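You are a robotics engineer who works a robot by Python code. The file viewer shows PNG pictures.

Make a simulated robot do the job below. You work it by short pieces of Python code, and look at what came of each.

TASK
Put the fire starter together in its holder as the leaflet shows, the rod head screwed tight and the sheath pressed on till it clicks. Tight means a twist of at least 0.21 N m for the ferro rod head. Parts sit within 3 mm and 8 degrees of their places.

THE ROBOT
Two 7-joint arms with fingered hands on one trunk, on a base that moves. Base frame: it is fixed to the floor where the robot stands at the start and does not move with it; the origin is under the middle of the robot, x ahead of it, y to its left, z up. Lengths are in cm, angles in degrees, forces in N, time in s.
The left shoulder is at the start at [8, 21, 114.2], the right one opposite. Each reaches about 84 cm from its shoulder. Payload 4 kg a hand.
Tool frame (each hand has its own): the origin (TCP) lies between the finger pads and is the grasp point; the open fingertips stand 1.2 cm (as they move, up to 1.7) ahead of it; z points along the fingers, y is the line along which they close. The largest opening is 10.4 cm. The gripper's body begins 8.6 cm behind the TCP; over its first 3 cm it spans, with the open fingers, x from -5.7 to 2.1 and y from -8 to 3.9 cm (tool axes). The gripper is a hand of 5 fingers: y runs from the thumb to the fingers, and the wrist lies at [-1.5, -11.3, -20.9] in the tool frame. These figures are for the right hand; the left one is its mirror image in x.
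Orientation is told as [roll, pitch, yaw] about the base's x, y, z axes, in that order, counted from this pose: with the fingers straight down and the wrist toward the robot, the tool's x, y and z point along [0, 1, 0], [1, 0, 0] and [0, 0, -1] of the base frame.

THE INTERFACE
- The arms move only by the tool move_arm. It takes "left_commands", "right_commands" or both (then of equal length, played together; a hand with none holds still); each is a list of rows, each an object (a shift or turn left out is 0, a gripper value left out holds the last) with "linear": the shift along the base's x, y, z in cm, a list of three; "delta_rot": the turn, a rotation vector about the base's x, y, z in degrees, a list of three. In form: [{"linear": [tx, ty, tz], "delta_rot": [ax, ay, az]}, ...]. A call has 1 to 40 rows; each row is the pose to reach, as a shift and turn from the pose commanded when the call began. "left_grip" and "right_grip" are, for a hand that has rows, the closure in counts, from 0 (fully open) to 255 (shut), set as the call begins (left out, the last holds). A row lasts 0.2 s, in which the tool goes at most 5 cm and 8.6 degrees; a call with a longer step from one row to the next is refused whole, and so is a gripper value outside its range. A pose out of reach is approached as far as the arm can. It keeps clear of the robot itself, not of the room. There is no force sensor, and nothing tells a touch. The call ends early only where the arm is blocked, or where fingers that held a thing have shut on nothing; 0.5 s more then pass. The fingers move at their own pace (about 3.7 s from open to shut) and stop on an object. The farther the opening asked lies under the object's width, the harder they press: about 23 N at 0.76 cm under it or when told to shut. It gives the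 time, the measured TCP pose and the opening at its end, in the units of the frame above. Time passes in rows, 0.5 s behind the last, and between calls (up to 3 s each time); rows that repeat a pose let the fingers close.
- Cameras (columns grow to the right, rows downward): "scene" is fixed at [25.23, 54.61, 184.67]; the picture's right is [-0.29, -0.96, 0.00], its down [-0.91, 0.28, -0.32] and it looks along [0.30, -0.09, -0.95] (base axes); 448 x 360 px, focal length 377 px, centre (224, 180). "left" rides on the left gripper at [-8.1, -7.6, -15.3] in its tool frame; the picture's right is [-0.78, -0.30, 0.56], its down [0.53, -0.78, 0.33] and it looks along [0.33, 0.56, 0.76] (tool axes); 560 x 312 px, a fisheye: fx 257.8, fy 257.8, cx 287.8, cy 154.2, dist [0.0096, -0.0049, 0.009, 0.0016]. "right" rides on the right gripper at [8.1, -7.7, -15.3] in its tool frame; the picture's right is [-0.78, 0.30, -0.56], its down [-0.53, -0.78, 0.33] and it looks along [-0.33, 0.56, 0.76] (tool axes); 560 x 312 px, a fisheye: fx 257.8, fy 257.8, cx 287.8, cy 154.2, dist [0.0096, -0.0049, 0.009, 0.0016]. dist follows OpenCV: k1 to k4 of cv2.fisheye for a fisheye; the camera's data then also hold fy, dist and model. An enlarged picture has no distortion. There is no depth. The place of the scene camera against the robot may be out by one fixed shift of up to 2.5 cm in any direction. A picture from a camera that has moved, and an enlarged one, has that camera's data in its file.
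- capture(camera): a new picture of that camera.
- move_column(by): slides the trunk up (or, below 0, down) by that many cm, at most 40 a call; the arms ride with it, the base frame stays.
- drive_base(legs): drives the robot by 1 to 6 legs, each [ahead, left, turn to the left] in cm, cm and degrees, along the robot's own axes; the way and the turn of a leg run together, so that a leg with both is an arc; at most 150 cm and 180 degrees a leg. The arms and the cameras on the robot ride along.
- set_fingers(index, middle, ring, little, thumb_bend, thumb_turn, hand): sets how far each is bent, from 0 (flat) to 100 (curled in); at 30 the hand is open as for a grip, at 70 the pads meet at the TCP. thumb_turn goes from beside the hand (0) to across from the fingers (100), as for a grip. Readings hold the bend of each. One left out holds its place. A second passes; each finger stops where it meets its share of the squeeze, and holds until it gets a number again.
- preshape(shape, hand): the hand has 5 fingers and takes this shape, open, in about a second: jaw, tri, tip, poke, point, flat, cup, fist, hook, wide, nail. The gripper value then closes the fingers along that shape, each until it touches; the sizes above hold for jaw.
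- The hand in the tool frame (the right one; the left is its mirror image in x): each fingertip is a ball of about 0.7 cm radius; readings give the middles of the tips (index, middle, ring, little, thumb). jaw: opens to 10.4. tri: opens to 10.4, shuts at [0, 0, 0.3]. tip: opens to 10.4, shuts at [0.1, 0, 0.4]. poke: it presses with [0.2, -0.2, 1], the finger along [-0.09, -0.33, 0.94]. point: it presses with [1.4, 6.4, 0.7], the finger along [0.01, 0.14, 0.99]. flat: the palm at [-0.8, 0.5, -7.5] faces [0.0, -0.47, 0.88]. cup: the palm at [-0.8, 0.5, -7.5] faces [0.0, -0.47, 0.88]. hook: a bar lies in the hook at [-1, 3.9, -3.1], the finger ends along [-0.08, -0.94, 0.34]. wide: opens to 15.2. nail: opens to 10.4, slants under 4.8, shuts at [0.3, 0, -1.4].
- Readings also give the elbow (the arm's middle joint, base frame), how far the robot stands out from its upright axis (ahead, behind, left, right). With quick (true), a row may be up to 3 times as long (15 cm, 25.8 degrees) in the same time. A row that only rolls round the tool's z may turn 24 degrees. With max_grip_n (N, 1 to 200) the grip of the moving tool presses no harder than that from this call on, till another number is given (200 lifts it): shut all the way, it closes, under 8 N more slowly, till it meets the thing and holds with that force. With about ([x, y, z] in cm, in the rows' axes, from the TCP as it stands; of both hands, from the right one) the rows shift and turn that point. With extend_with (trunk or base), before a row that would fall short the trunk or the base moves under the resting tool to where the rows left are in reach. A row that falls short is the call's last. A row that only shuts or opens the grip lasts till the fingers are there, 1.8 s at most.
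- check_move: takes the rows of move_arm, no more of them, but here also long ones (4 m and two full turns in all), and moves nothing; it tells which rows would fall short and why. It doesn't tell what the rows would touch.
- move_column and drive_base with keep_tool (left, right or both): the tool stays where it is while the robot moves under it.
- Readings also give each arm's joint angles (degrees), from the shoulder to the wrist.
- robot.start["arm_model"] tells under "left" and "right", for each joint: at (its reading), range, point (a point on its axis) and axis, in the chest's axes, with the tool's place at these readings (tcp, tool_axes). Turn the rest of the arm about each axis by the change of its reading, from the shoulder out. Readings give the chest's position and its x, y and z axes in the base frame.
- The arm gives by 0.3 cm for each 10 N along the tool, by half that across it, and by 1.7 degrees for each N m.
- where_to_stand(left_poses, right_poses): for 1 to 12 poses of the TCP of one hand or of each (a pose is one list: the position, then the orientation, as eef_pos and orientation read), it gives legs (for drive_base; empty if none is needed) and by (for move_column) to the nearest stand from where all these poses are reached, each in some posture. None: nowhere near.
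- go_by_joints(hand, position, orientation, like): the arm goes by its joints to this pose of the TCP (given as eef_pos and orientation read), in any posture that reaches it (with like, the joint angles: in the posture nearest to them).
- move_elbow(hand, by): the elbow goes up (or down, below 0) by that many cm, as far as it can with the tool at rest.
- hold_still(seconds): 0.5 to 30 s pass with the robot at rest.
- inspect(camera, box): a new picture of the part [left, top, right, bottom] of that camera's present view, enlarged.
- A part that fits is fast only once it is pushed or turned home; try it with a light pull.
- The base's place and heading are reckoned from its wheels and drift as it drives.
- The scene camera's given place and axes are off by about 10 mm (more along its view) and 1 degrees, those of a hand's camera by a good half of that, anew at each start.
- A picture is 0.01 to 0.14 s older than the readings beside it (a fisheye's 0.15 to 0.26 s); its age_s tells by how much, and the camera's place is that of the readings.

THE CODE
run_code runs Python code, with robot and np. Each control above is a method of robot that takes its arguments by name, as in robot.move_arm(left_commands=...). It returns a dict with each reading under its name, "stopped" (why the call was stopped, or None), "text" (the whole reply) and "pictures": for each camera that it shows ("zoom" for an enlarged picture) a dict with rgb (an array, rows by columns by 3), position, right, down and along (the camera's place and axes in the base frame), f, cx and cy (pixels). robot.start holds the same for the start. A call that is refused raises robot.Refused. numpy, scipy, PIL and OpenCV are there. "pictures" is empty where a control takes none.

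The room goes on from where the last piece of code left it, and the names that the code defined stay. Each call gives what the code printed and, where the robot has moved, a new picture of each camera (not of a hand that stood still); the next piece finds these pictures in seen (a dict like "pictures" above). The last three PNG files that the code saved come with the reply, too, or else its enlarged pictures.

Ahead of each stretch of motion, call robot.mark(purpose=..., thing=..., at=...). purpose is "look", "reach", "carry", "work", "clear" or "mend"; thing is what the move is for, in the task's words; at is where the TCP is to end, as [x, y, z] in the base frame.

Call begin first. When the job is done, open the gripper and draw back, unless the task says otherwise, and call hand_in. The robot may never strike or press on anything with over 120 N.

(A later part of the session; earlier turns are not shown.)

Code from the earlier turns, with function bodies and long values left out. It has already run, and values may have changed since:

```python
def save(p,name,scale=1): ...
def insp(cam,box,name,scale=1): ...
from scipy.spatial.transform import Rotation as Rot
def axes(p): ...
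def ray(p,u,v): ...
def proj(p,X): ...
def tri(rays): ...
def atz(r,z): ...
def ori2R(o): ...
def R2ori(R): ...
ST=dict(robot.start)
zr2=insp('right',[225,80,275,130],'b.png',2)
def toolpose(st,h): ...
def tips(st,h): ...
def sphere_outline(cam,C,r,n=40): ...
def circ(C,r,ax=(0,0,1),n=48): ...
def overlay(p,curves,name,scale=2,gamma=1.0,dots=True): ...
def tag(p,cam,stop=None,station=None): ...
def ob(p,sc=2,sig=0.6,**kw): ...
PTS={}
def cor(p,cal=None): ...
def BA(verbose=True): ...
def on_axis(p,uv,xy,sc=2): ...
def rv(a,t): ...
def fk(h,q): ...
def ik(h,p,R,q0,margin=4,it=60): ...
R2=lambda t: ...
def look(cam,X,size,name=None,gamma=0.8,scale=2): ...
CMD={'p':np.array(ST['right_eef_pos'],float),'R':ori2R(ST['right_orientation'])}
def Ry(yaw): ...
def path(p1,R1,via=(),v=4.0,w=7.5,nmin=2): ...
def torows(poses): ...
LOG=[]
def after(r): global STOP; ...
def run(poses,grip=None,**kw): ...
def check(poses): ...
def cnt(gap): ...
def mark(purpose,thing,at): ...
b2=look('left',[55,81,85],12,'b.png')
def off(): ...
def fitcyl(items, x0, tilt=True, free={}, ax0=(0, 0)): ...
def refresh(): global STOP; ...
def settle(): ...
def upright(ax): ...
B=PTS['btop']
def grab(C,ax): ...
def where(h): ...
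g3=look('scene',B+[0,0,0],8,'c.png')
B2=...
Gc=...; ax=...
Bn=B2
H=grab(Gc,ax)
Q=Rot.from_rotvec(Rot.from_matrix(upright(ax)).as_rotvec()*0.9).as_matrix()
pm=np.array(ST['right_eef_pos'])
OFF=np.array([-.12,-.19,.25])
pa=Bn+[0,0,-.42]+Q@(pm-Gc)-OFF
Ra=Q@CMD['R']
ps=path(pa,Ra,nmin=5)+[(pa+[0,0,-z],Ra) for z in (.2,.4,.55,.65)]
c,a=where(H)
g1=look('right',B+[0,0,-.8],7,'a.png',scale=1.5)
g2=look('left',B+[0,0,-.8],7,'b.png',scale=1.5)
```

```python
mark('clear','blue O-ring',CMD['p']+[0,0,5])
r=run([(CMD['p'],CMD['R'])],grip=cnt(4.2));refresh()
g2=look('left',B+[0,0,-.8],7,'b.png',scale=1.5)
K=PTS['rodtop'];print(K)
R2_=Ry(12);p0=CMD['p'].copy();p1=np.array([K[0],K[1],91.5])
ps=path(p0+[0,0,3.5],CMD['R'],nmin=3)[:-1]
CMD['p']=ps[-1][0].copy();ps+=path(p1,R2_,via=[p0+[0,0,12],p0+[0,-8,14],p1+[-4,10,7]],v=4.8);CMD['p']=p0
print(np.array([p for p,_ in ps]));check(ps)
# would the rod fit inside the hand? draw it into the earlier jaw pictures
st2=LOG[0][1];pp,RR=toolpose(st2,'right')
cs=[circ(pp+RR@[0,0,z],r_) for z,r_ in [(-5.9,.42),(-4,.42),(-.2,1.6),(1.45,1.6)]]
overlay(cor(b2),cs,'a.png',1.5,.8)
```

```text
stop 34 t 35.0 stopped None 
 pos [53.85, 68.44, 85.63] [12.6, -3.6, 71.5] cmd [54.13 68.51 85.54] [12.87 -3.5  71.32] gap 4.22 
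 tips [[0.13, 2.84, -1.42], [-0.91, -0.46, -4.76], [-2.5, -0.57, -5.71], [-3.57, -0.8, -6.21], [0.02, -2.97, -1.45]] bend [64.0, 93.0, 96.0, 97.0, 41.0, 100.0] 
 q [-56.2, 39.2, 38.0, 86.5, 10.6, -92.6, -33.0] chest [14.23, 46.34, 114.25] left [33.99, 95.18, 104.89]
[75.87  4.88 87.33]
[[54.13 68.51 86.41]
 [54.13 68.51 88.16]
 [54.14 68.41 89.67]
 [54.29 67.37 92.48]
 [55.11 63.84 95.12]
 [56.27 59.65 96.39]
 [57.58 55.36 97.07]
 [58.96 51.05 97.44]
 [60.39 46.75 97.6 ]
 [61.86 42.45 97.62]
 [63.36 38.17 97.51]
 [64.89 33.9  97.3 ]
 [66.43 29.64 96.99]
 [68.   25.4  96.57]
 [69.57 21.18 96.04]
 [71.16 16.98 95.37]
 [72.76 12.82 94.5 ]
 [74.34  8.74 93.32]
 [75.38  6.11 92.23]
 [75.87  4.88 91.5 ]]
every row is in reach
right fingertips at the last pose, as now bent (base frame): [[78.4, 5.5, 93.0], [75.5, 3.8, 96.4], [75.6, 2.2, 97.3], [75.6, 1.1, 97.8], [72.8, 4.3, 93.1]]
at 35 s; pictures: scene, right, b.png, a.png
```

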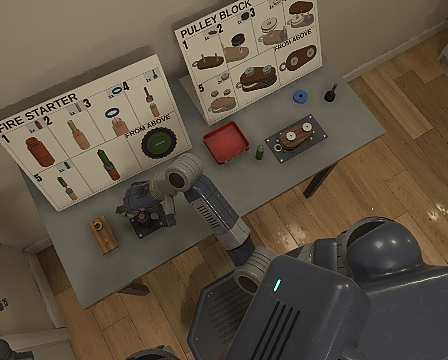

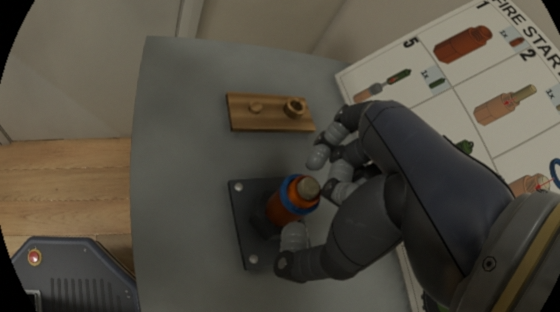

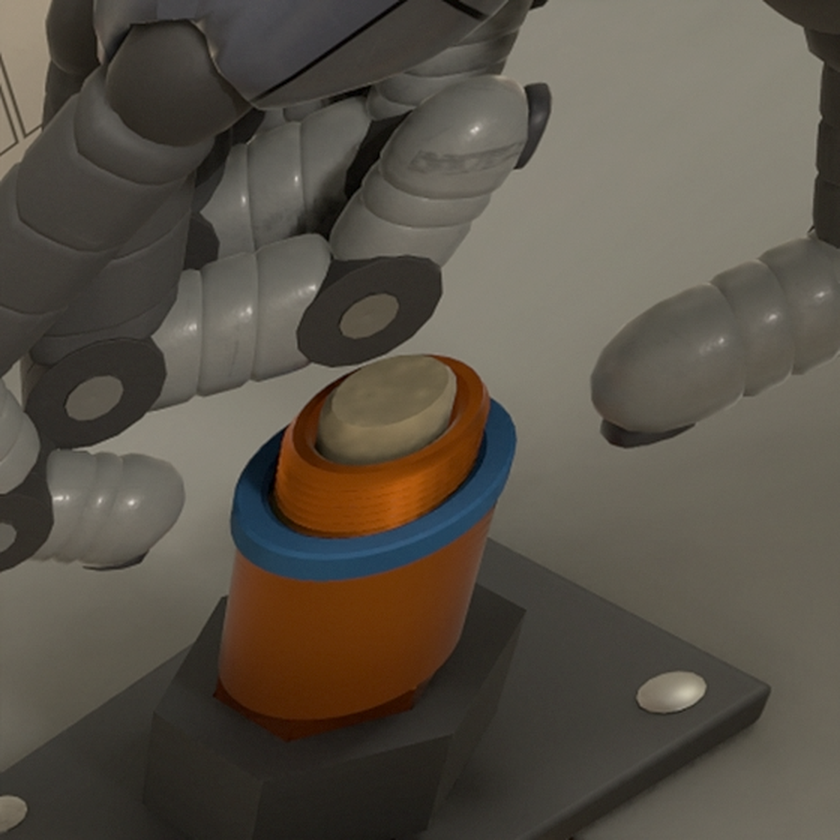

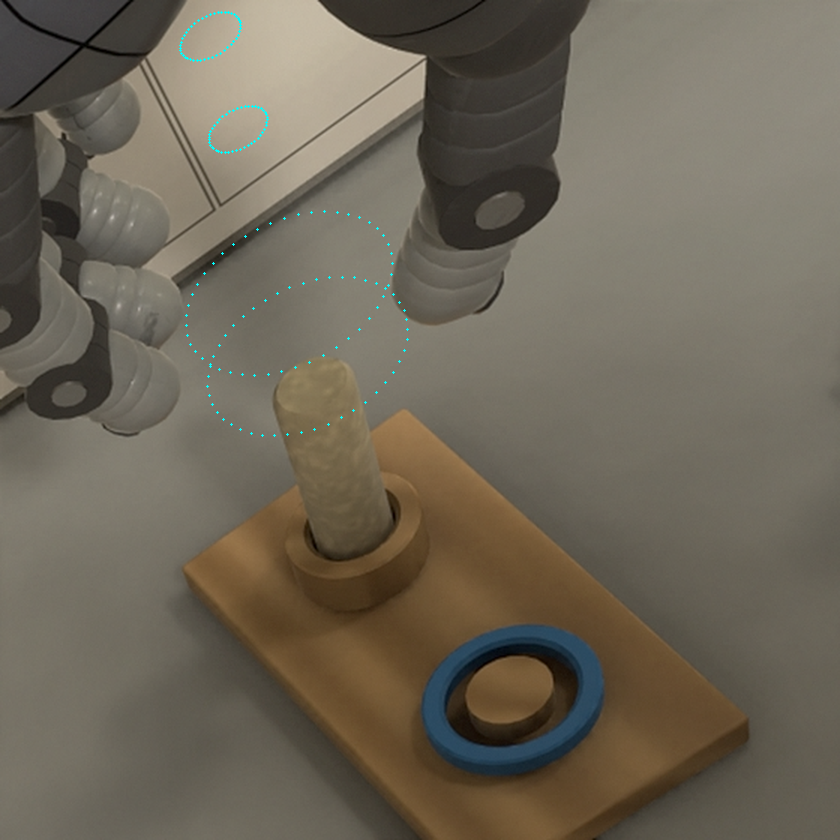

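```python
mark('reach','ferro rod head',[K[0],K[1],81.5])
r=run(ps)
r=robot.preshape(shape='tri',hand='right');after(r);refresh()
h1=look('right',K+[0,0,-4],10,'a.png')
h2=look('right',[70,14,81],17,'b.png')
h3=look('left',B+[0,0,-2],8,'c.png')
```

```text
stop 36 t 40.7 stopped None 
 pos [75.55, 4.94, 91.73] [0.1, -0.1, 12.1] cmd [75.87  4.88 91.5 ] [ 0.  0. 12.] gap 4.22 
 tips [[0.13, 2.84, -1.42], [-0.94, -0.42, -4.7], [-2.44, -0.73, -5.59], [-3.7, -0.82, -6.23], [0.02, -2.97, -1.45]] bend [64.0, 93.0, 95.0, 96.0, 41.0, 100.0] 
 q [63.8, 56.5, -30.8, 71.0, 47.1, -86.7, -25.6] chest [14.08, 46.02, 114.16] left [34.05, 95.02, 104.88]
stop 37 t 41.6 stopped None 
 pos [75.55, 4.94, 91.71] [0.1, -0.1, 12.1] cmd [75.87  4.88 91.5 ] [ 0.  0. 12.] gap 9.51 
 tips [[0.91, 5.77, 0.36], [-0.84, 5.31, 0.55], [-2.44, -0.73, -5.59], [-3.7, -0.82, -6.23], [0.22, -5.93, 0.25]] bend [31.0, 34.0, 95.0, 96.0, 35.0, 98.0] 
 q [63.8, 56.5, -30.8, 71.0, 47.1, -86.7, -25.6] chest [14.08, 46.02, 114.16] left [34.05, 95.03, 104.87]
at 42 s; pictures: scene, right, a.png, b.png, c.png
```

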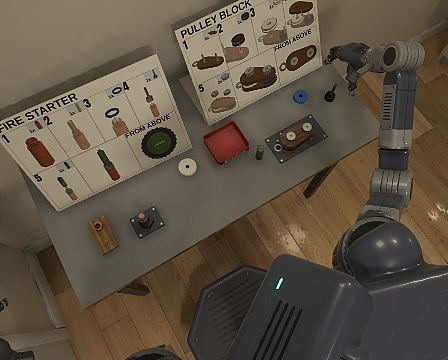

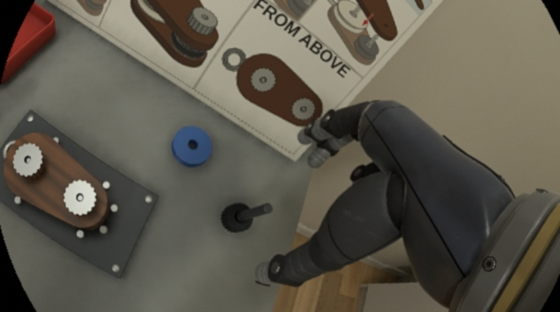

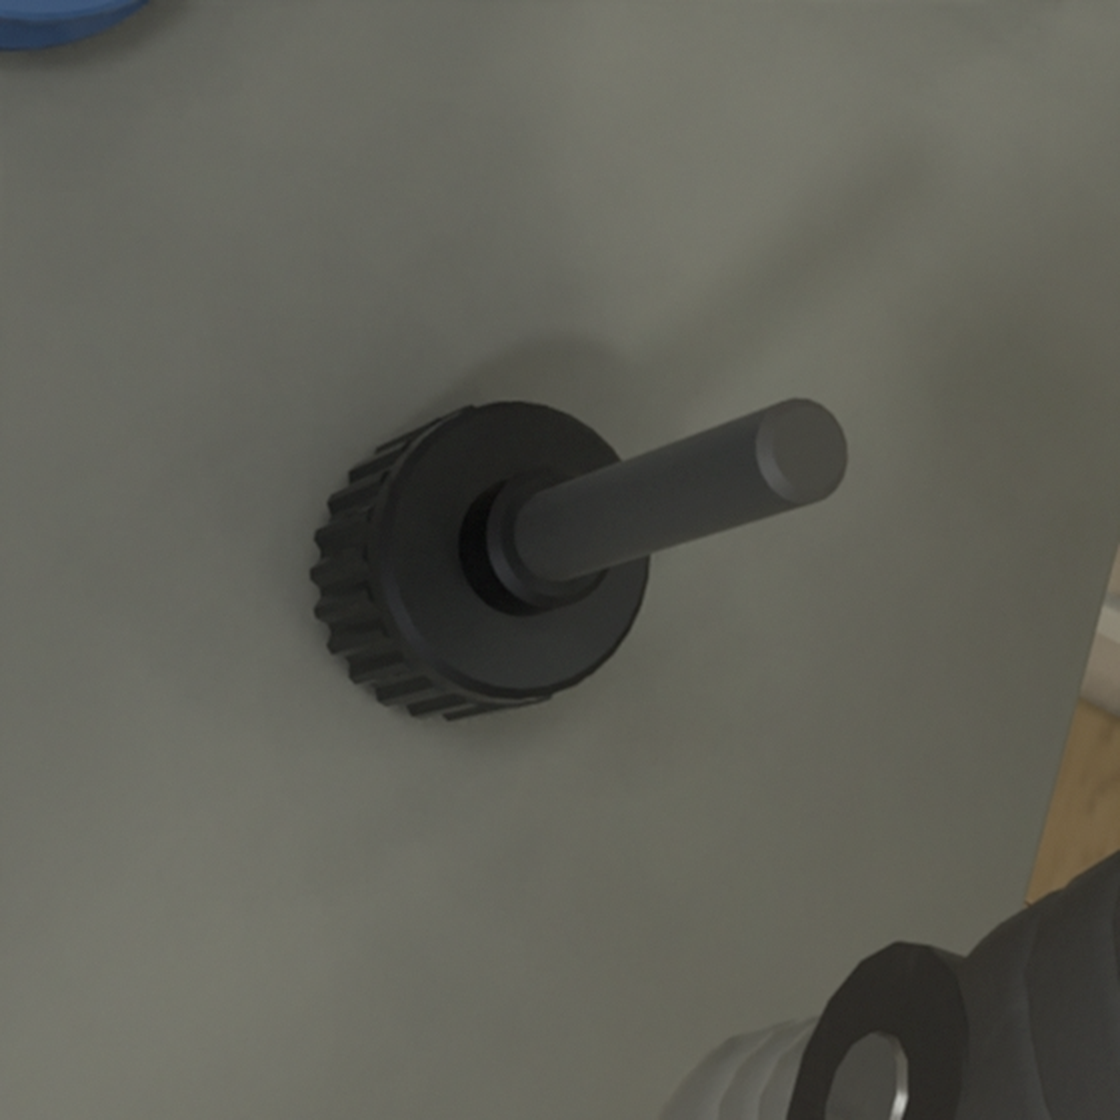

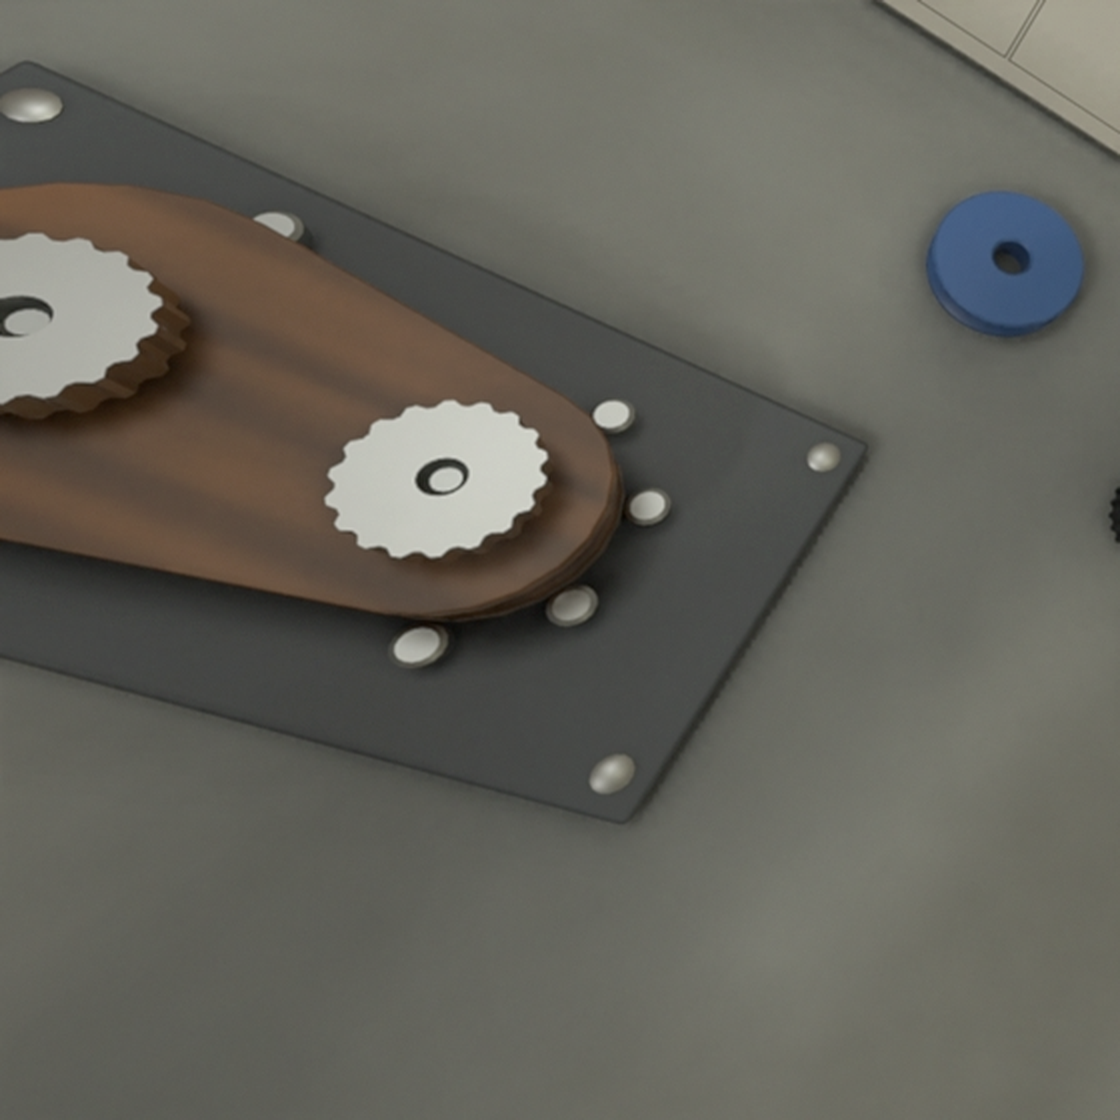

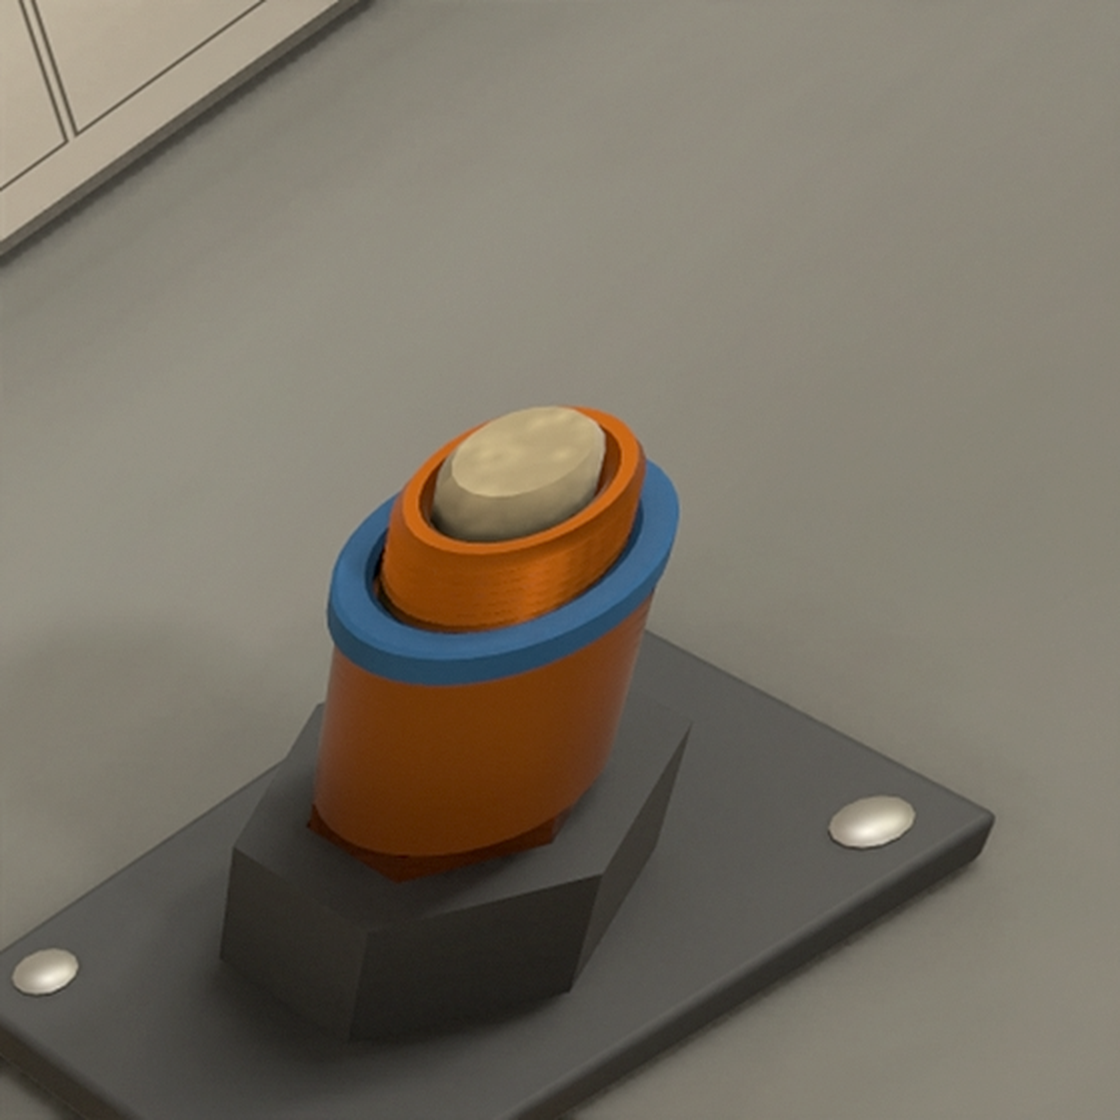

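```python
ob(h1,sig=1.2,rodtop=(807,450));ob(h2,sig=1,pA=(30,105),pD=(824,457),pC=(612,774),n2=(442,476),blue=(1010,257),lf2=(1012,60))
ob(h3,sig=1,hA=(45,972),hC=(871,822))
BA(['btop','rodtop','stop','pA','hA','wA'])
K=PTS['rodtop']
Kb,_=fitcyl([(h1,0,'rr',[(310,573),(314,535),(327,500),(314,612),(328,649),(350,679),(378,701),(411,714),(445,719)]),
 (h1,'hh','rh',[(510,401),(560,411),(605,442),(648,580),(625,636),(580,680),(371,520),(385,625),(440,683)]),
 (h1,'ht','rt',[(805,398),(835,416),(847,455),(835,490),(754,440),(770,488),(765,412)]),
 (zr2,0,'rr',[(351,646),(355,620),(354,674),(366,705),(386,734),(411,759),(441,777),(471,789),(501,793),(527,789)]),
 (zr2,'hh','rh',[(500,494),(550,506),(642,600),(650,650),(632,696),(450,510)]),
 (zr2,'ht','rt',[(765,316),(798,332),(812,368),(785,391),(750,372),(737,340)])],np.array([K[0],K[1],80.1]),tilt=False,free={'rr':1.6,'rh':1.52,'hh':1.5,'ht':7.2,'rt':.43})
Kb0=Kb.copy()
```

```text
cost 53.1 n 229
('cam', 'scene') [-0.18 -0.16  1.59  0.44 -0.02  0.05] +- [0.23 0.3  0.09 0.16 0.12 0.06]
('cam', 'left') [ 0.43  0.58 -0.78  0.16  0.12 -0.17] +- [0.08 0.08 0.08 0.12 0.1  0.08]
('station', 0) [-0.31 -0.28 -0.49] +- [0.09 0.12 0.1 ]
('cam', 'right') [-0.61  0.11  0.57 -0.25  0.33  0.18] +- [0.04 0.05 0.07 0.1  0.09 0.07]
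btop [53.91 68.37 87.72] +- [0.05 0.03 0.08]
hA [55.49 72.04 80.78] +- [0.05 0.03 0.07]
pA [67.48 28.1  80.47] +- [0.06 0.05 0.09]
rodtop [75.81  4.83 87.38] +- [0.09 0.08 0.14]
stop [63.44 32.28 86.09] +- [0.05 0.05 0.09]
wA [58.25 84.29 80.61] +- [0.07 0.04 0.08]
C [75.75  4.89 79.83] +- [0.01 0.01 0.03] tilt deg [-0. -0.] +- [0.01 0.01] {'rr': 1.546, 'rh': 1.537, 'hh': 1.688, 'ht': 7.599, 'rt': 0.459} rms 0.015
at 42 s; pictures: none, as the robot has not moved
```

```python
OFF=off()
p1=np.array([75.76,4.88,81.55])-R2_@[0,.05,0]
mark('reach','ferro rod head',p1)
r=run(path(p1-OFF,R2_,via=[p1-OFF+[0,0,6]],v=1.3),grip=cnt(4.6));settle()
i1=look('right',[75.76,4.88,83],10,'a.png',gamma=.6)
i3=look('scene',[75.76,4.88,83],14,'b.png',gamma=.6)
```

```text
stop 39 t 44.1 stopped None 
 pos [75.84, 4.68, 81.53] [0.1, -0.1, 12.1] cmd [76.03  4.81 81.34] [ 0.  0. 12.] gap 4.66 
 tips [[0.91, 3.07, 0.44], [-0.81, 3.0, 0.41], [-2.5, -0.67, -5.46], [-3.59, -0.69, -6.15], [-0.08, -3.12, 0.35]] bend [52.0, 52.0, 95.0, 96.0, 52.0, 100.0] 
 q [63.7, 46.7, -31.8, 65.3, 44.0, -74.8, -33.6] chest [14.07, 46.03, 114.16] left [34.05, 95.03, 104.87]
stop 40 t 44.6 stopped None 
 pos [75.84, 4.69, 81.55] [0.1, -0.1, 12.1] cmd [76.03  4.81 81.34] [ 0.  0. 12.] gap 4.66 
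 tips [[0.91, 3.07, 0.44], [-0.81, 3.0, 0.41], [-2.5, -0.67, -5.46], [-3.59, -0.69, -6.15], [-0.08, -3.12, 0.35]] bend [52.0, 52.0, 95.0, 96.0, 52.0, 100.0] 
 q [63.7, 46.7, -31.8, 65.3, 44.0, -74.8, -33.6] chest [14.07, 46.03, 114.16] left [34.05, 95.03, 104.87]
at 45 s; pictures: scene, right, a.png, b.png
```

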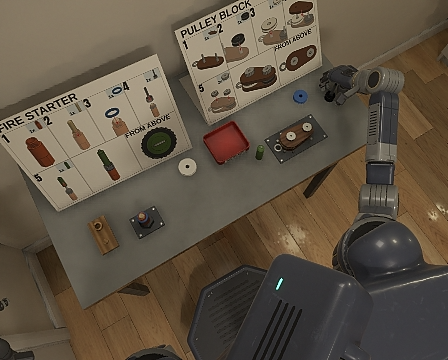

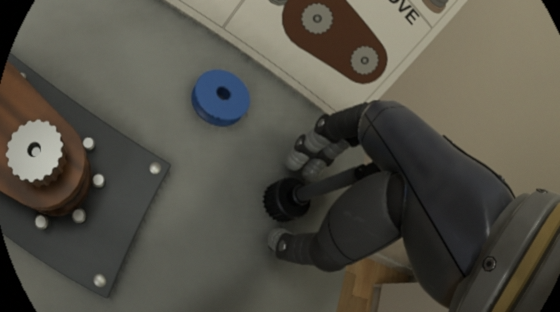

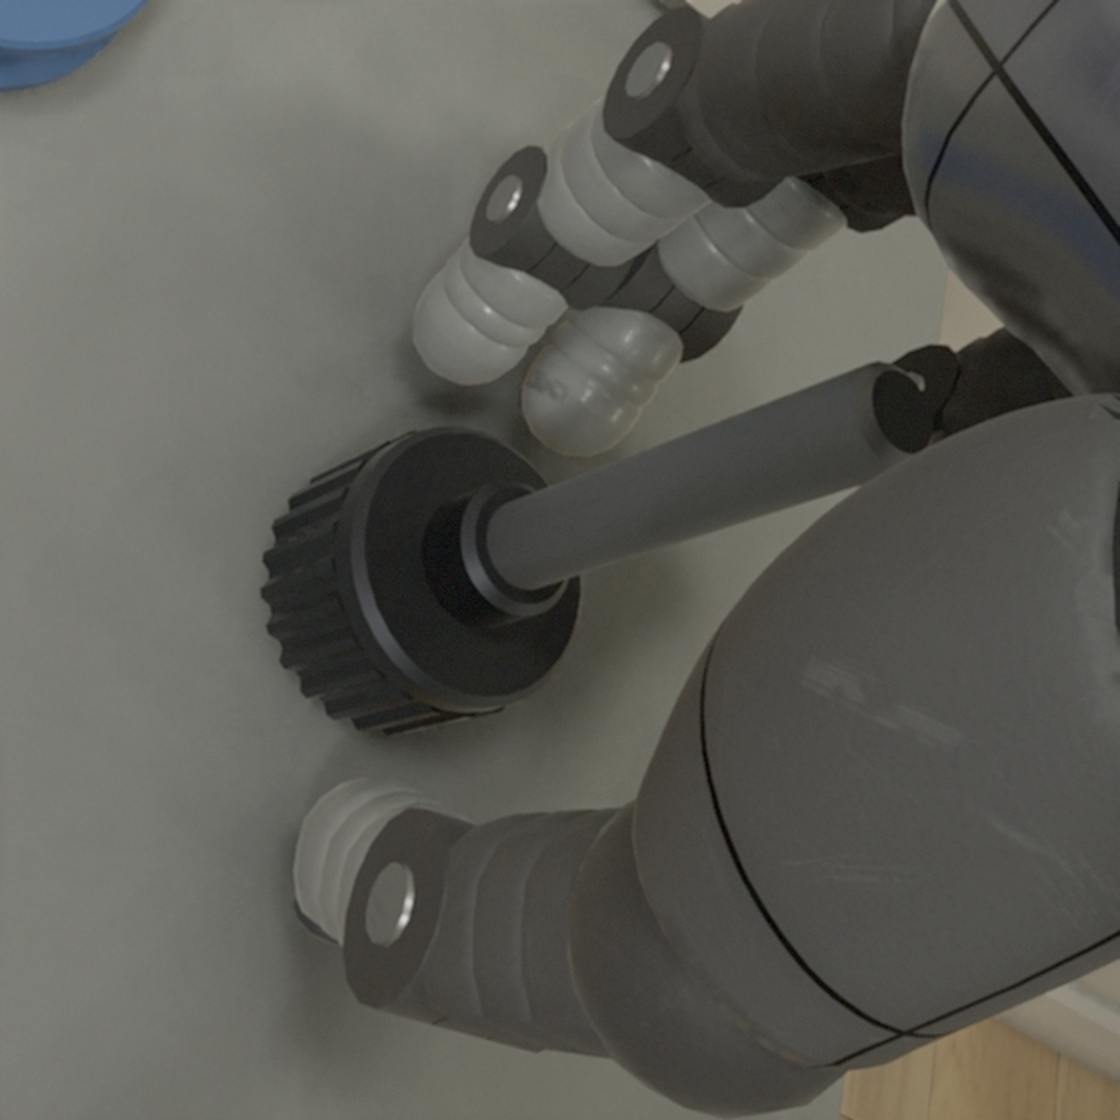

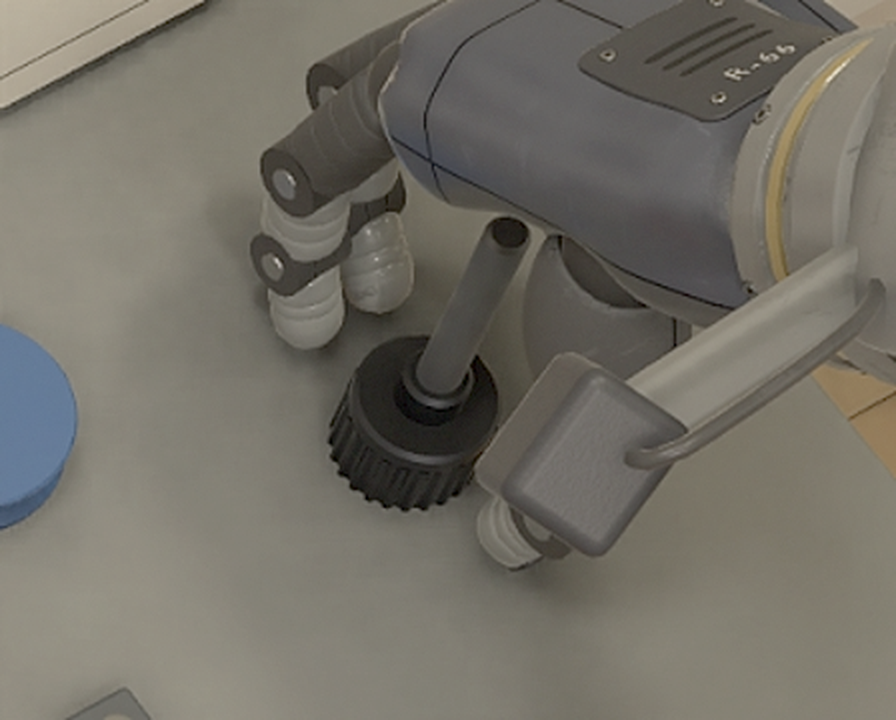

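```python
ob(i1,sig=1.5,rodtop=(903,411));ob(i3,rodtop=(509,233))
BA(['rodtop']);K=PTS['rodtop']
HD={'rr':1.57,'rh':1.52,'hh':1.55,'ht':7.3,'rt':.44}
Kb,_=fitcyl([(h1,0,'rr',[(310,573),(314,535),(327,500),(314,612),(328,649),(350,679),(378,701),(411,714),(445,719)]),
 (h1,'hh','rh',[(510,401),(560,411),(605,442),(648,580),(625,636),(580,680),(371,520),(385,625),(440,683)]),
 (h1,'ht','rt',[(805,398),(835,416),(847,455),(835,490),(754,440),(770,488),(765,412)]),
 (i1,0,'rr',[(261,591),(263,556),(273,523),(267,628),(281,663),(302,694),(327,716),(356,730),(386,735)]),
 (i1,'hh','rh',[(450,427),(500,444),(540,478),(580,595),(568,648),(530,691)]),
 (i1,None,'rt',[(600,469),(700,430),(850,371),(620,559),(720,528),(840,490)]),
 (i3,0,'rr',[(329,440),(332,458),(339,474),(351,489),(367,501),(385,508),(404,511),(423,510),(441,504)]),
 (i3,'hh','rh',[(365,360),(390,341),(420,335),(490,375),(498,400)]),
 (i3,None,'rt',[(440,315),(480,238),(480,337),(520,260)])],np.array([K[0],K[1],80.1]),tilt=False,free=HD)
print(grab(Kb,np.array([0,0,1.])),grab(K,np.array([0,0,1.])))
```

```text
cost 57.9 n 233
('cam', 'scene') [-0.14 -0.08  1.53  0.48 -0.03  0.08] +- [0.23 0.29 0.09 0.15 0.12 0.05]
('cam', 'left') [ 0.42  0.59 -0.78  0.19  0.12 -0.16] +- [0.08 0.08 0.08 0.12 0.1  0.08]
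('station', 0) [-0.34 -0.32 -0.48] +- [0.09 0.12 0.1 ]
('cam', 'right') [-0.62  0.11  0.56 -0.25  0.36  0.18] +- [0.04 0.05 0.07 0.09 0.09 0.07]
rodtop [75.74  4.81 87.51] +- [0.08 0.07 0.11]
C [75.71  4.84 79.89] +- [0.01 0.01 0.03] tilt deg [0. 0.] +- [0.01 0.01] {'rr': 1.541, 'rh': 1.525, 'hh': 1.664, 'ht': 7.597, 'rt': 0.447} rms 0.024
(array([ 0.17, -0.1 ,  1.66]), array([ 0.,  0., -1.])) (array([ 0.15, -0.06, -5.96]), array([ 0.,  0., -1.]))
at 45 s; pictures: none, as the robot has not moved
```

```python
r=run([(CMD['p']+R2_@[.1,-.05,.1],CMD['R'])]*7,grip=255,max_grip_n=10);refresh()
i1=look('right',[75.76,4.88,83],10,'a.png',gamma=.6,scale=1.5)
i3=look('scene',[75.76,4.88,83],14,'b.png',gamma=.6)
```

```text
stop 42 t 46.5 stopped None 
 pos [75.77, 4.75, 81.27] [0.1, -0.1, 12.1] cmd [75.96  4.9  81.24] [ 0.  0. 12.] gap 2.41 
 tips [[0.87, 1.73, 0.38], [-0.95, 1.73, 0.47], [-2.46, -0.68, -6.08], [-3.56, -0.84, -6.66], [-0.01, -2.09, 0.26]] bend [62.0, 62.0, 99.0, 100.0, 59.0, 100.0] 
 q [63.7, 46.4, -31.9, 65.7, 43.8, -74.9, -33.4] chest [14.08, 46.03, 114.16] left [34.06, 95.03, 104.87]
at 46 s; pictures: scene, right, a.png, b.png
```

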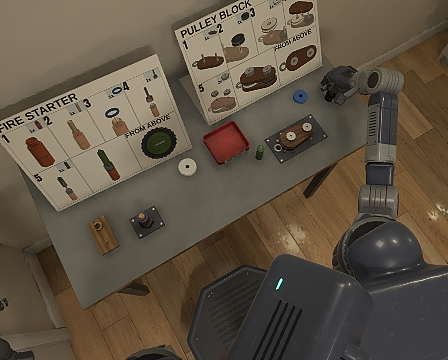

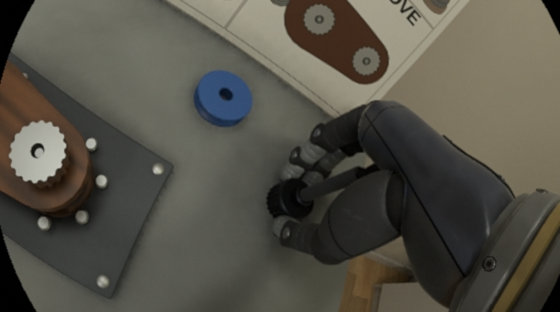

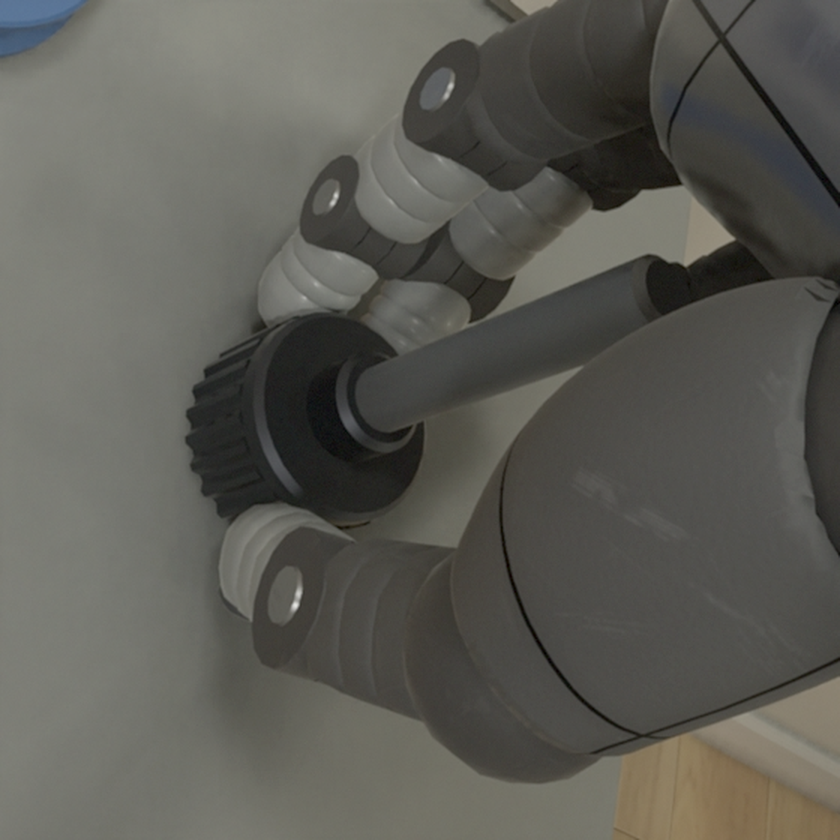

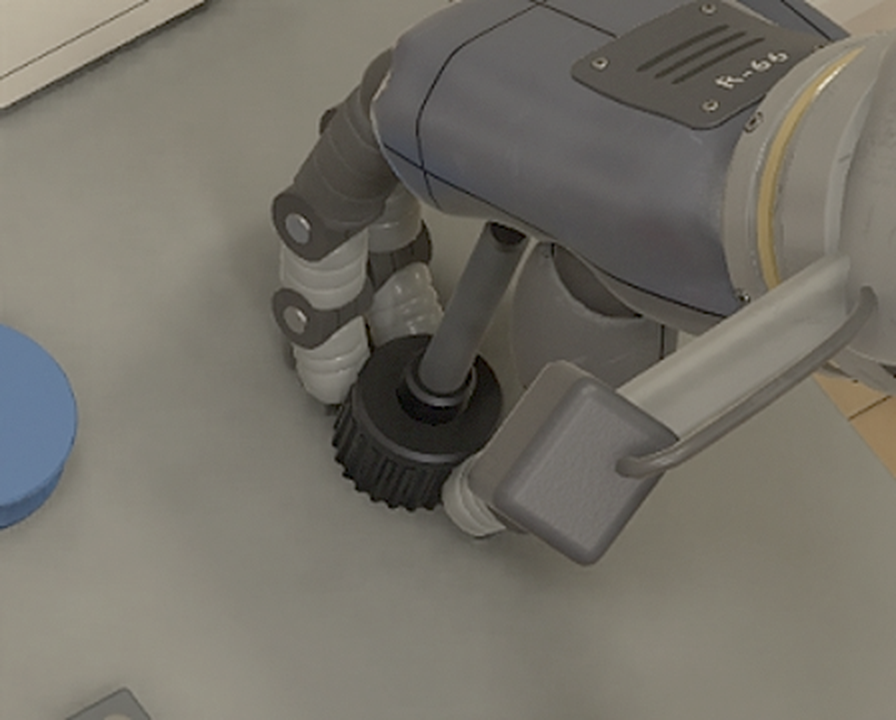

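```python
B=PTS['btop'];R3=Ry(140)
p0=CMD['p'].copy();p1=np.array([B[0],B[1],90.2])-R3@[0,-.1,0]
def chain(*segs):
    sv=(CMD['p'].copy(),CMD['R'].copy());out=[]
    for f in segs:
        out+=f();CMD['p'],CMD['R']=out[-1][0].copy(),out[-1][1].copy()
    CMD['p'],CMD['R']=sv;return out
OFF=np.array([-.1,-.1,.15])
ps=chain(lambda:[(p0+[0,0,z],R2_) for z in (.6,1.8)],lambda:path(p1-OFF,R3,via=[p0+[0,0,18],p0+[-3,8,16],p1+[1,-4,7]],v=4.6))
print(np.array([p for p,_ in ps]))
check(ps+[(p1-[0,0,1.5],Ry(y)) for y in range(140,-61,-20)])
check([(p1,Ry(100))]+[(p1-[0,0,1.5],Ry(y)) for y in range(140,241,10)])
Cc=np.array(ST['chest position']);Ca=np.array(ST['chest axes'])
q=np.array([-57.7,41.4,30,89.5,-.8,-94,-31.6])
for ys in (range(72,220,20),range(72,-70,-20)):
    qq=q
    for y in ys:
        qq,e,P=ik('right',Ca@(p1-[0,0,1.5]-Cc),Ca@Ry(y),qq);print(y,qq.round(),round(e,2),Cc+Ca.T@P[3])
```

```text
[[75.96  4.9  81.84]
 [75.96  4.9  83.04]
 [75.95  4.93 84.45]
 [75.84  5.21 87.25]
 [75.28  6.76 91.1 ]
 [74.17  9.86 93.69]
 [72.82 13.62 95.05]
 [71.43 17.55 95.79]
 [70.03 21.51 96.18]
 [68.62 25.5  96.37]
 [67.22 29.49 96.41]
 [65.82 33.48 96.34]
 [64.42 37.47 96.19]
 [63.04 41.45 95.96]
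 [61.65 45.44 95.66]
 [60.28 49.42 95.27]
 [58.91 53.39 94.78]
 [57.56 57.35 94.18]
 [56.23 61.29 93.38]
 [54.96 65.15 92.25]
 [54.2  67.57 91.04]
 [53.94 68.53 90.05]]
every row is in reach
right fingertips at the last pose, as now bent (base frame): [[55.3, 67.3, 88.4], [53.7, 66.4, 88.4], [51.1, 67.7, 94.9], [50.1, 67.2, 95.5], [52.6, 70.2, 88.5]]
right hand would fall short: row 8, 9, 10, 11, 12 (row 8: joint 3, 6 at its end (1 is at the shoulder); short by 0.2 cm and 63.0 degrees; no clear posture reaches the last pose from here; it does with the base 10.0 cm ahead and 0.0 to the left; it does with the tool turned by [13.0, -7.0, 0.0] degrees about the base axes; with extend_with the robot looks for a place from which the rows are in reach)
right fingertips at the last pose, as now bent (base frame): [[53.6, 66.4, 88.4], [52.0, 67.3, 88.4], [51.8, 70.2, 94.9], [50.9, 70.8, 95.5], [54.7, 70.2, 88.5]]
72 [-55.  41.  25.  89.   0. -95. -29.] 0.0 [32.45 44.38 90.45]
92 [-43.  43.  15.  82.  17. -99. -43.] 0.0 [36.7  43.1  91.06]
112 [ -26.   48.   -8.   72.   40. -100.  -52.] 0.0 [42.85 39.95 92.75]
132 [-13.  60. -38.  60.  70. -96. -64.] 0.0 [49.54 36.58 97.84]
152 [-13.  73. -59.  45.  93. -96. -84.] 0.0 [ 52.63  37.34 104.31]
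172 [ -21.   80.  -69.   29.  102. -104. -107.] 0.0 [ 51.84  41.47 108.26]
192 [ -34.   88. -116.    9.  141. -111. -135.] 0.05 [ 48.43  47.16 113.72]
212 [ -37.   91. -143.   13.  158. -111. -153.] 1.33 [ 46.68  48.81 116.47]
72 [-55.  41.  25.  89.   0. -95. -29.] 0.0 [32.45 44.38 90.45]
52 [-60.  39.  24.  92. -13. -91.  -8.] 0.0 [30.74 44.   89.8 ]
32 [-66.  40.  24.  91. -29. -91.  12.] 0.0 [28.99 44.81 90.11]
12 [-73.  45.  29.  85. -46. -92.  31.] 0.0 [26.87 46.81 91.58]
-8 [-79.  52.  39.  76. -64. -94.  48.] 0.0 [24.32 49.74 94.62]
-28 [-82.  63.  53.  64. -84. -94.  67.] 0.0 [22.47 52.99 99.6 ]
-48 [ -80.   74.   67.   50. -100.  -98.   90.] 0.0 [ 23.44  55.5  105.17]
-68 [ -71.   81.   76.   34. -107. -107.  113.] 0.0 [ 27.55  56.52 108.96]
at 46 s; pictures: scene
```

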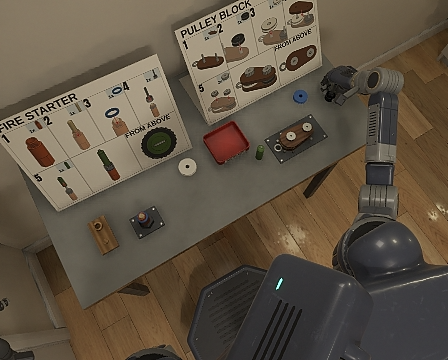

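```python
mark('carry','ferro rod head',p1)
r=run(ps);settle()
j1=look('right',B+[0,0,3],11,'a.png',gamma=.6)
j2=look('left',B+[0,0,2],11,'b.png',gamma=.6)
j3=look('scene',B+[0,0,1],11,'c.png',gamma=.6)
```

```text
stop 44 t 51.4 stopped None 
 pos [53.98, 68.73, 90.31] [0.3, -0.1, 140.2] cmd [53.94 68.53 90.05] [  0.   0. 140.] gap 2.14 
 tips [[0.87, 1.73, 0.38], [-0.8, 1.71, 0.42], [-2.47, -0.5, -6.6], [-3.76, -0.56, -7.02], [0.06, -2.13, 0.35]] bend [62.0, 62.0, 100.0, 100.0, 60.0, 100.0] 
 q [-9.1, 69.4, -54.0, 55.0, 87.3, -93.3, -69.9] chest [14.17, 46.37, 114.26] left [34.04, 95.04, 104.95]
stop 45 t 51.9 stopped None 
 pos [54.01, 68.73, 90.3] [0.0, 0.1, 140.3] cmd [53.94 68.53 90.05] [  0.   0. 140.] gap 2.14 
 tips [[0.87, 1.73, 0.38], [-0.8, 1.71, 0.42], [-2.47, -0.5, -6.6], [-3.76, -0.56, -7.02], [0.06, -2.13, 0.35]] bend [62.0, 62.0, 100.0, 100.0, 60.0, 100.0] 
 q [-9.0, 69.4, -54.1, 55.3, 87.1, -93.1, -69.9] chest [14.16, 46.36, 114.26] left [34.03, 95.05, 104.95]
at 52 s; pictures: scene, right, a.png, b.png, c.png
```

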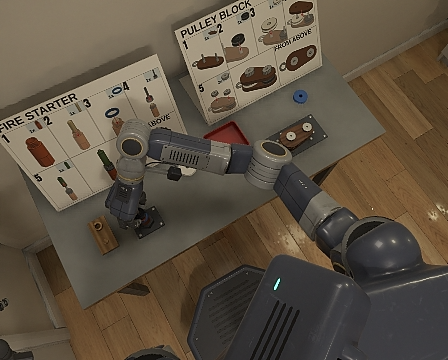

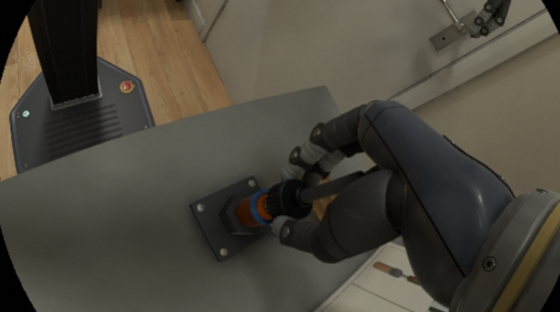

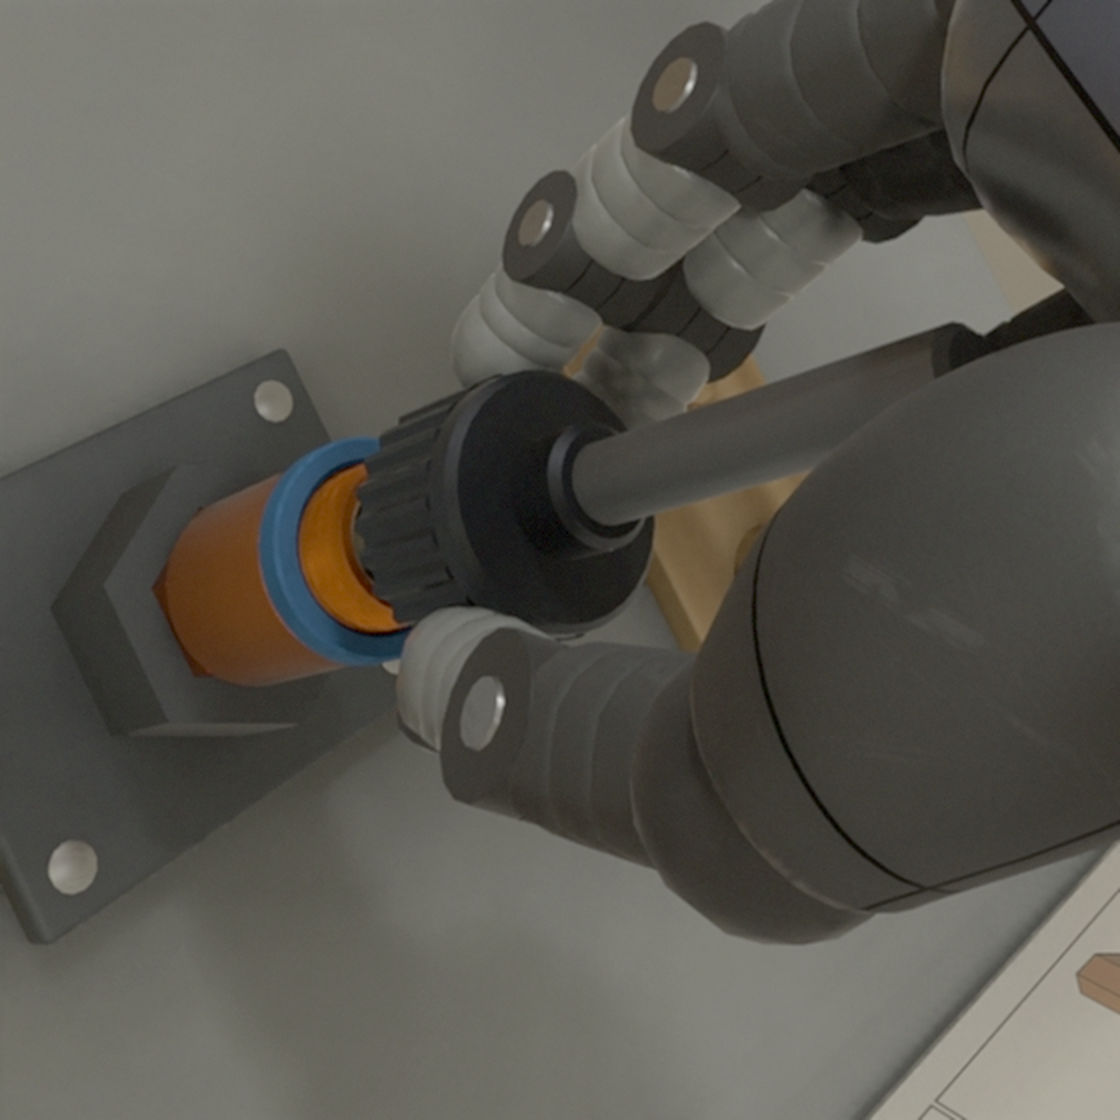

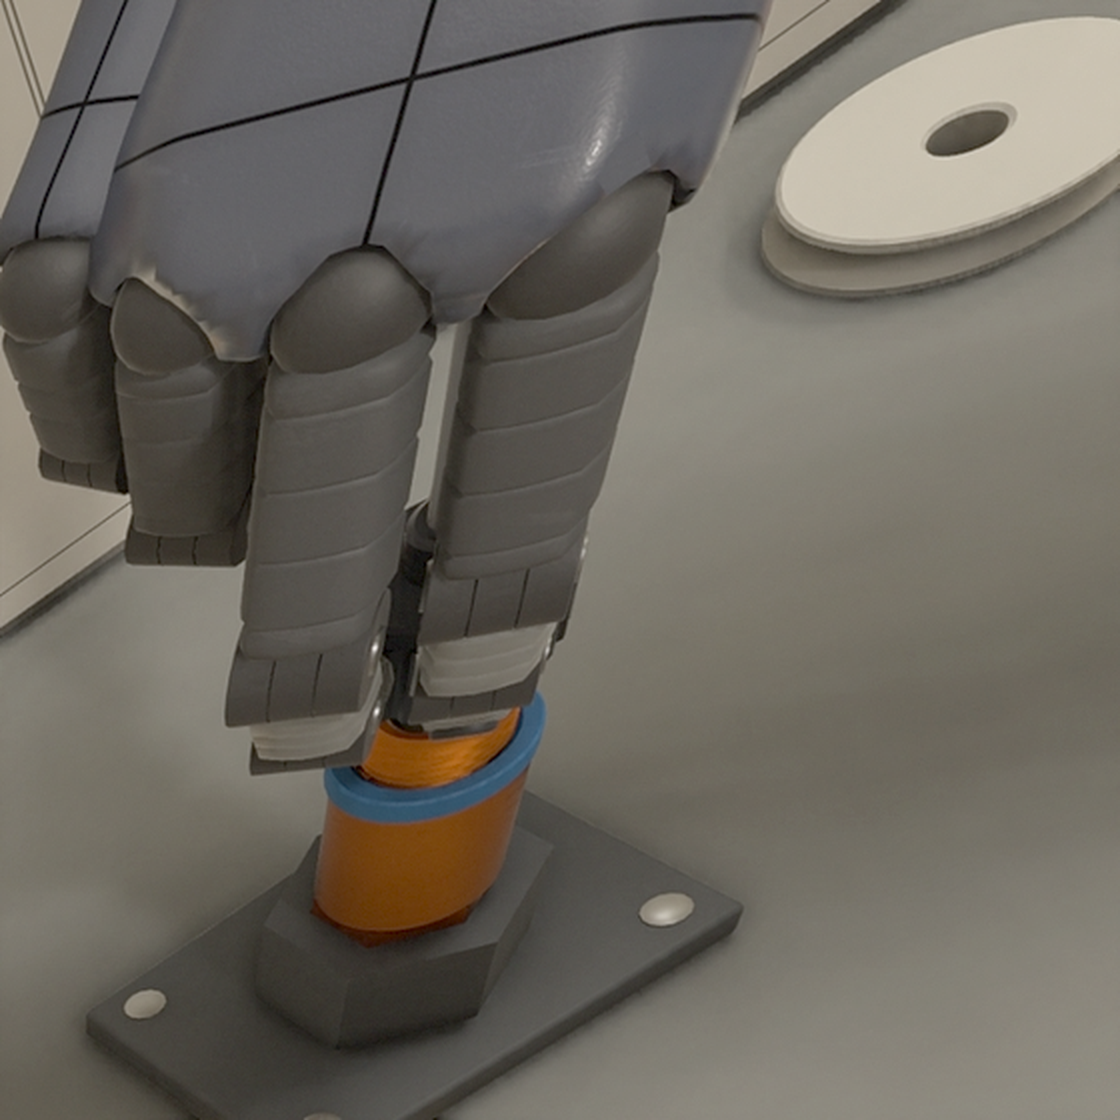

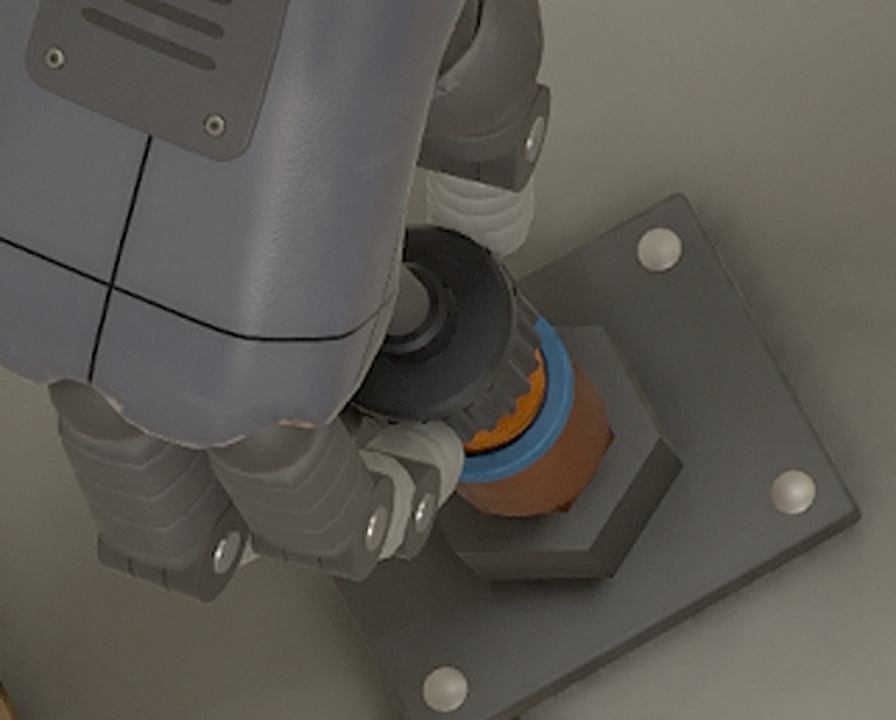

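```python
ob(j1,sig=1,hB=(273,401),hD=(73,867));ob(j2,sig=1,hA=(145,1004),hC=(667,910));ob(j3,hB=(445,689),hC=(793,492),hD=(659,249))
BA(['btop']);B=PTS['btop']
HD={'rr':1.545,'rh':1.525,'hh':1.66,'ht':7.55,'rt':.447}
Kb,ax=fitcyl([(j1,0,'rr',[(364,462),(356,492),(355,525),(360,561),(374,593),(395,619)]),
 (j1,'hh','rh',[(530,370),(580,383),(615,412),(655,530),(645,578),(610,617)]),
 (j1,None,'rt',[(650,422),(760,386),(860,353),(930,330),(680,507),(750,487),(805,471)]),
 (j3,0,'rr',[(488,430),(507,415),(522,398),(533,376),(538,355)]),
 (j3,'hh','rh',[(420,226),(460,232),(495,256),(375,414),(410,422)]),
 (j3,2.45,'rb',[(420,263),(447,305),(432,338),(400,352)]),(j1,2.45,'rb',[(548,475),(558,440),(562,515),(590,544),(620,550)])],B+[0,0,1.2],free={'rr':1.545,'rh':1.525,'hh':1.66,'rt':.447,'rb':.68})
print(Kb-B,grab(Kb,ax))
def headcurves(C,ax): return [circ(C,1.545,ax),circ(C+1.66*ax,1.525,ax),circ(C+2.45*ax,.68,ax),circ(C+7.55*ax,.447,ax)]
overlay(cor(j1),headcurves(Kb,ax)+[circ(B,.81),circ(B-[0,0,1],1.46)],'a.png',gamma=.6)
overlay(cor(j3),headcurves(Kb,ax)+[circ(B-[0,0,1],1.46)],'b.png',gamma=.6)
overlay(cor(h1),headcurves(np.array([75.71,4.84,79.89]),np.array([0,0,1.])),'c.png',1.5,gamma=.6)
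```

```text
cost 63.2 n 247
('cam', 'scene') [-0.15 -0.11  1.52  0.44 -0.01  0.05] +- [0.23 0.29 0.09 0.15 0.12 0.05]
('cam', 'left') [ 0.4   0.59 -0.84  0.15  0.16 -0.16] +- [0.08 0.08 0.08 0.11 0.1  0.08]
('station', 0) [-0.33 -0.33 -0.47] +- [0.09 0.12 0.1 ]
('cam', 'right') [-0.63  0.11  0.49 -0.28  0.32  0.15] +- [0.04 0.05 0.06 0.09 0.09 0.07]
btop [53.84 68.35 87.78] +- [0.04 0.03 0.07]
C [53.91 68.43 89.  ] +- [0.01 0.03 0.03] tilt deg [0.17 1.5 ] +- [0.14 0.84] {'rr': 1.555, 'rh': 1.505, 'hh': 1.646, 'rt': 0.444, 'rb': 0.674} rms 0.032
[0.07 0.09 1.22] (array([ 0.29, -0.11,  1.3 ]), array([-0.02,  0.01, -1.  ]))
at 52 s; pictures: a.png, b.png, c.png
```

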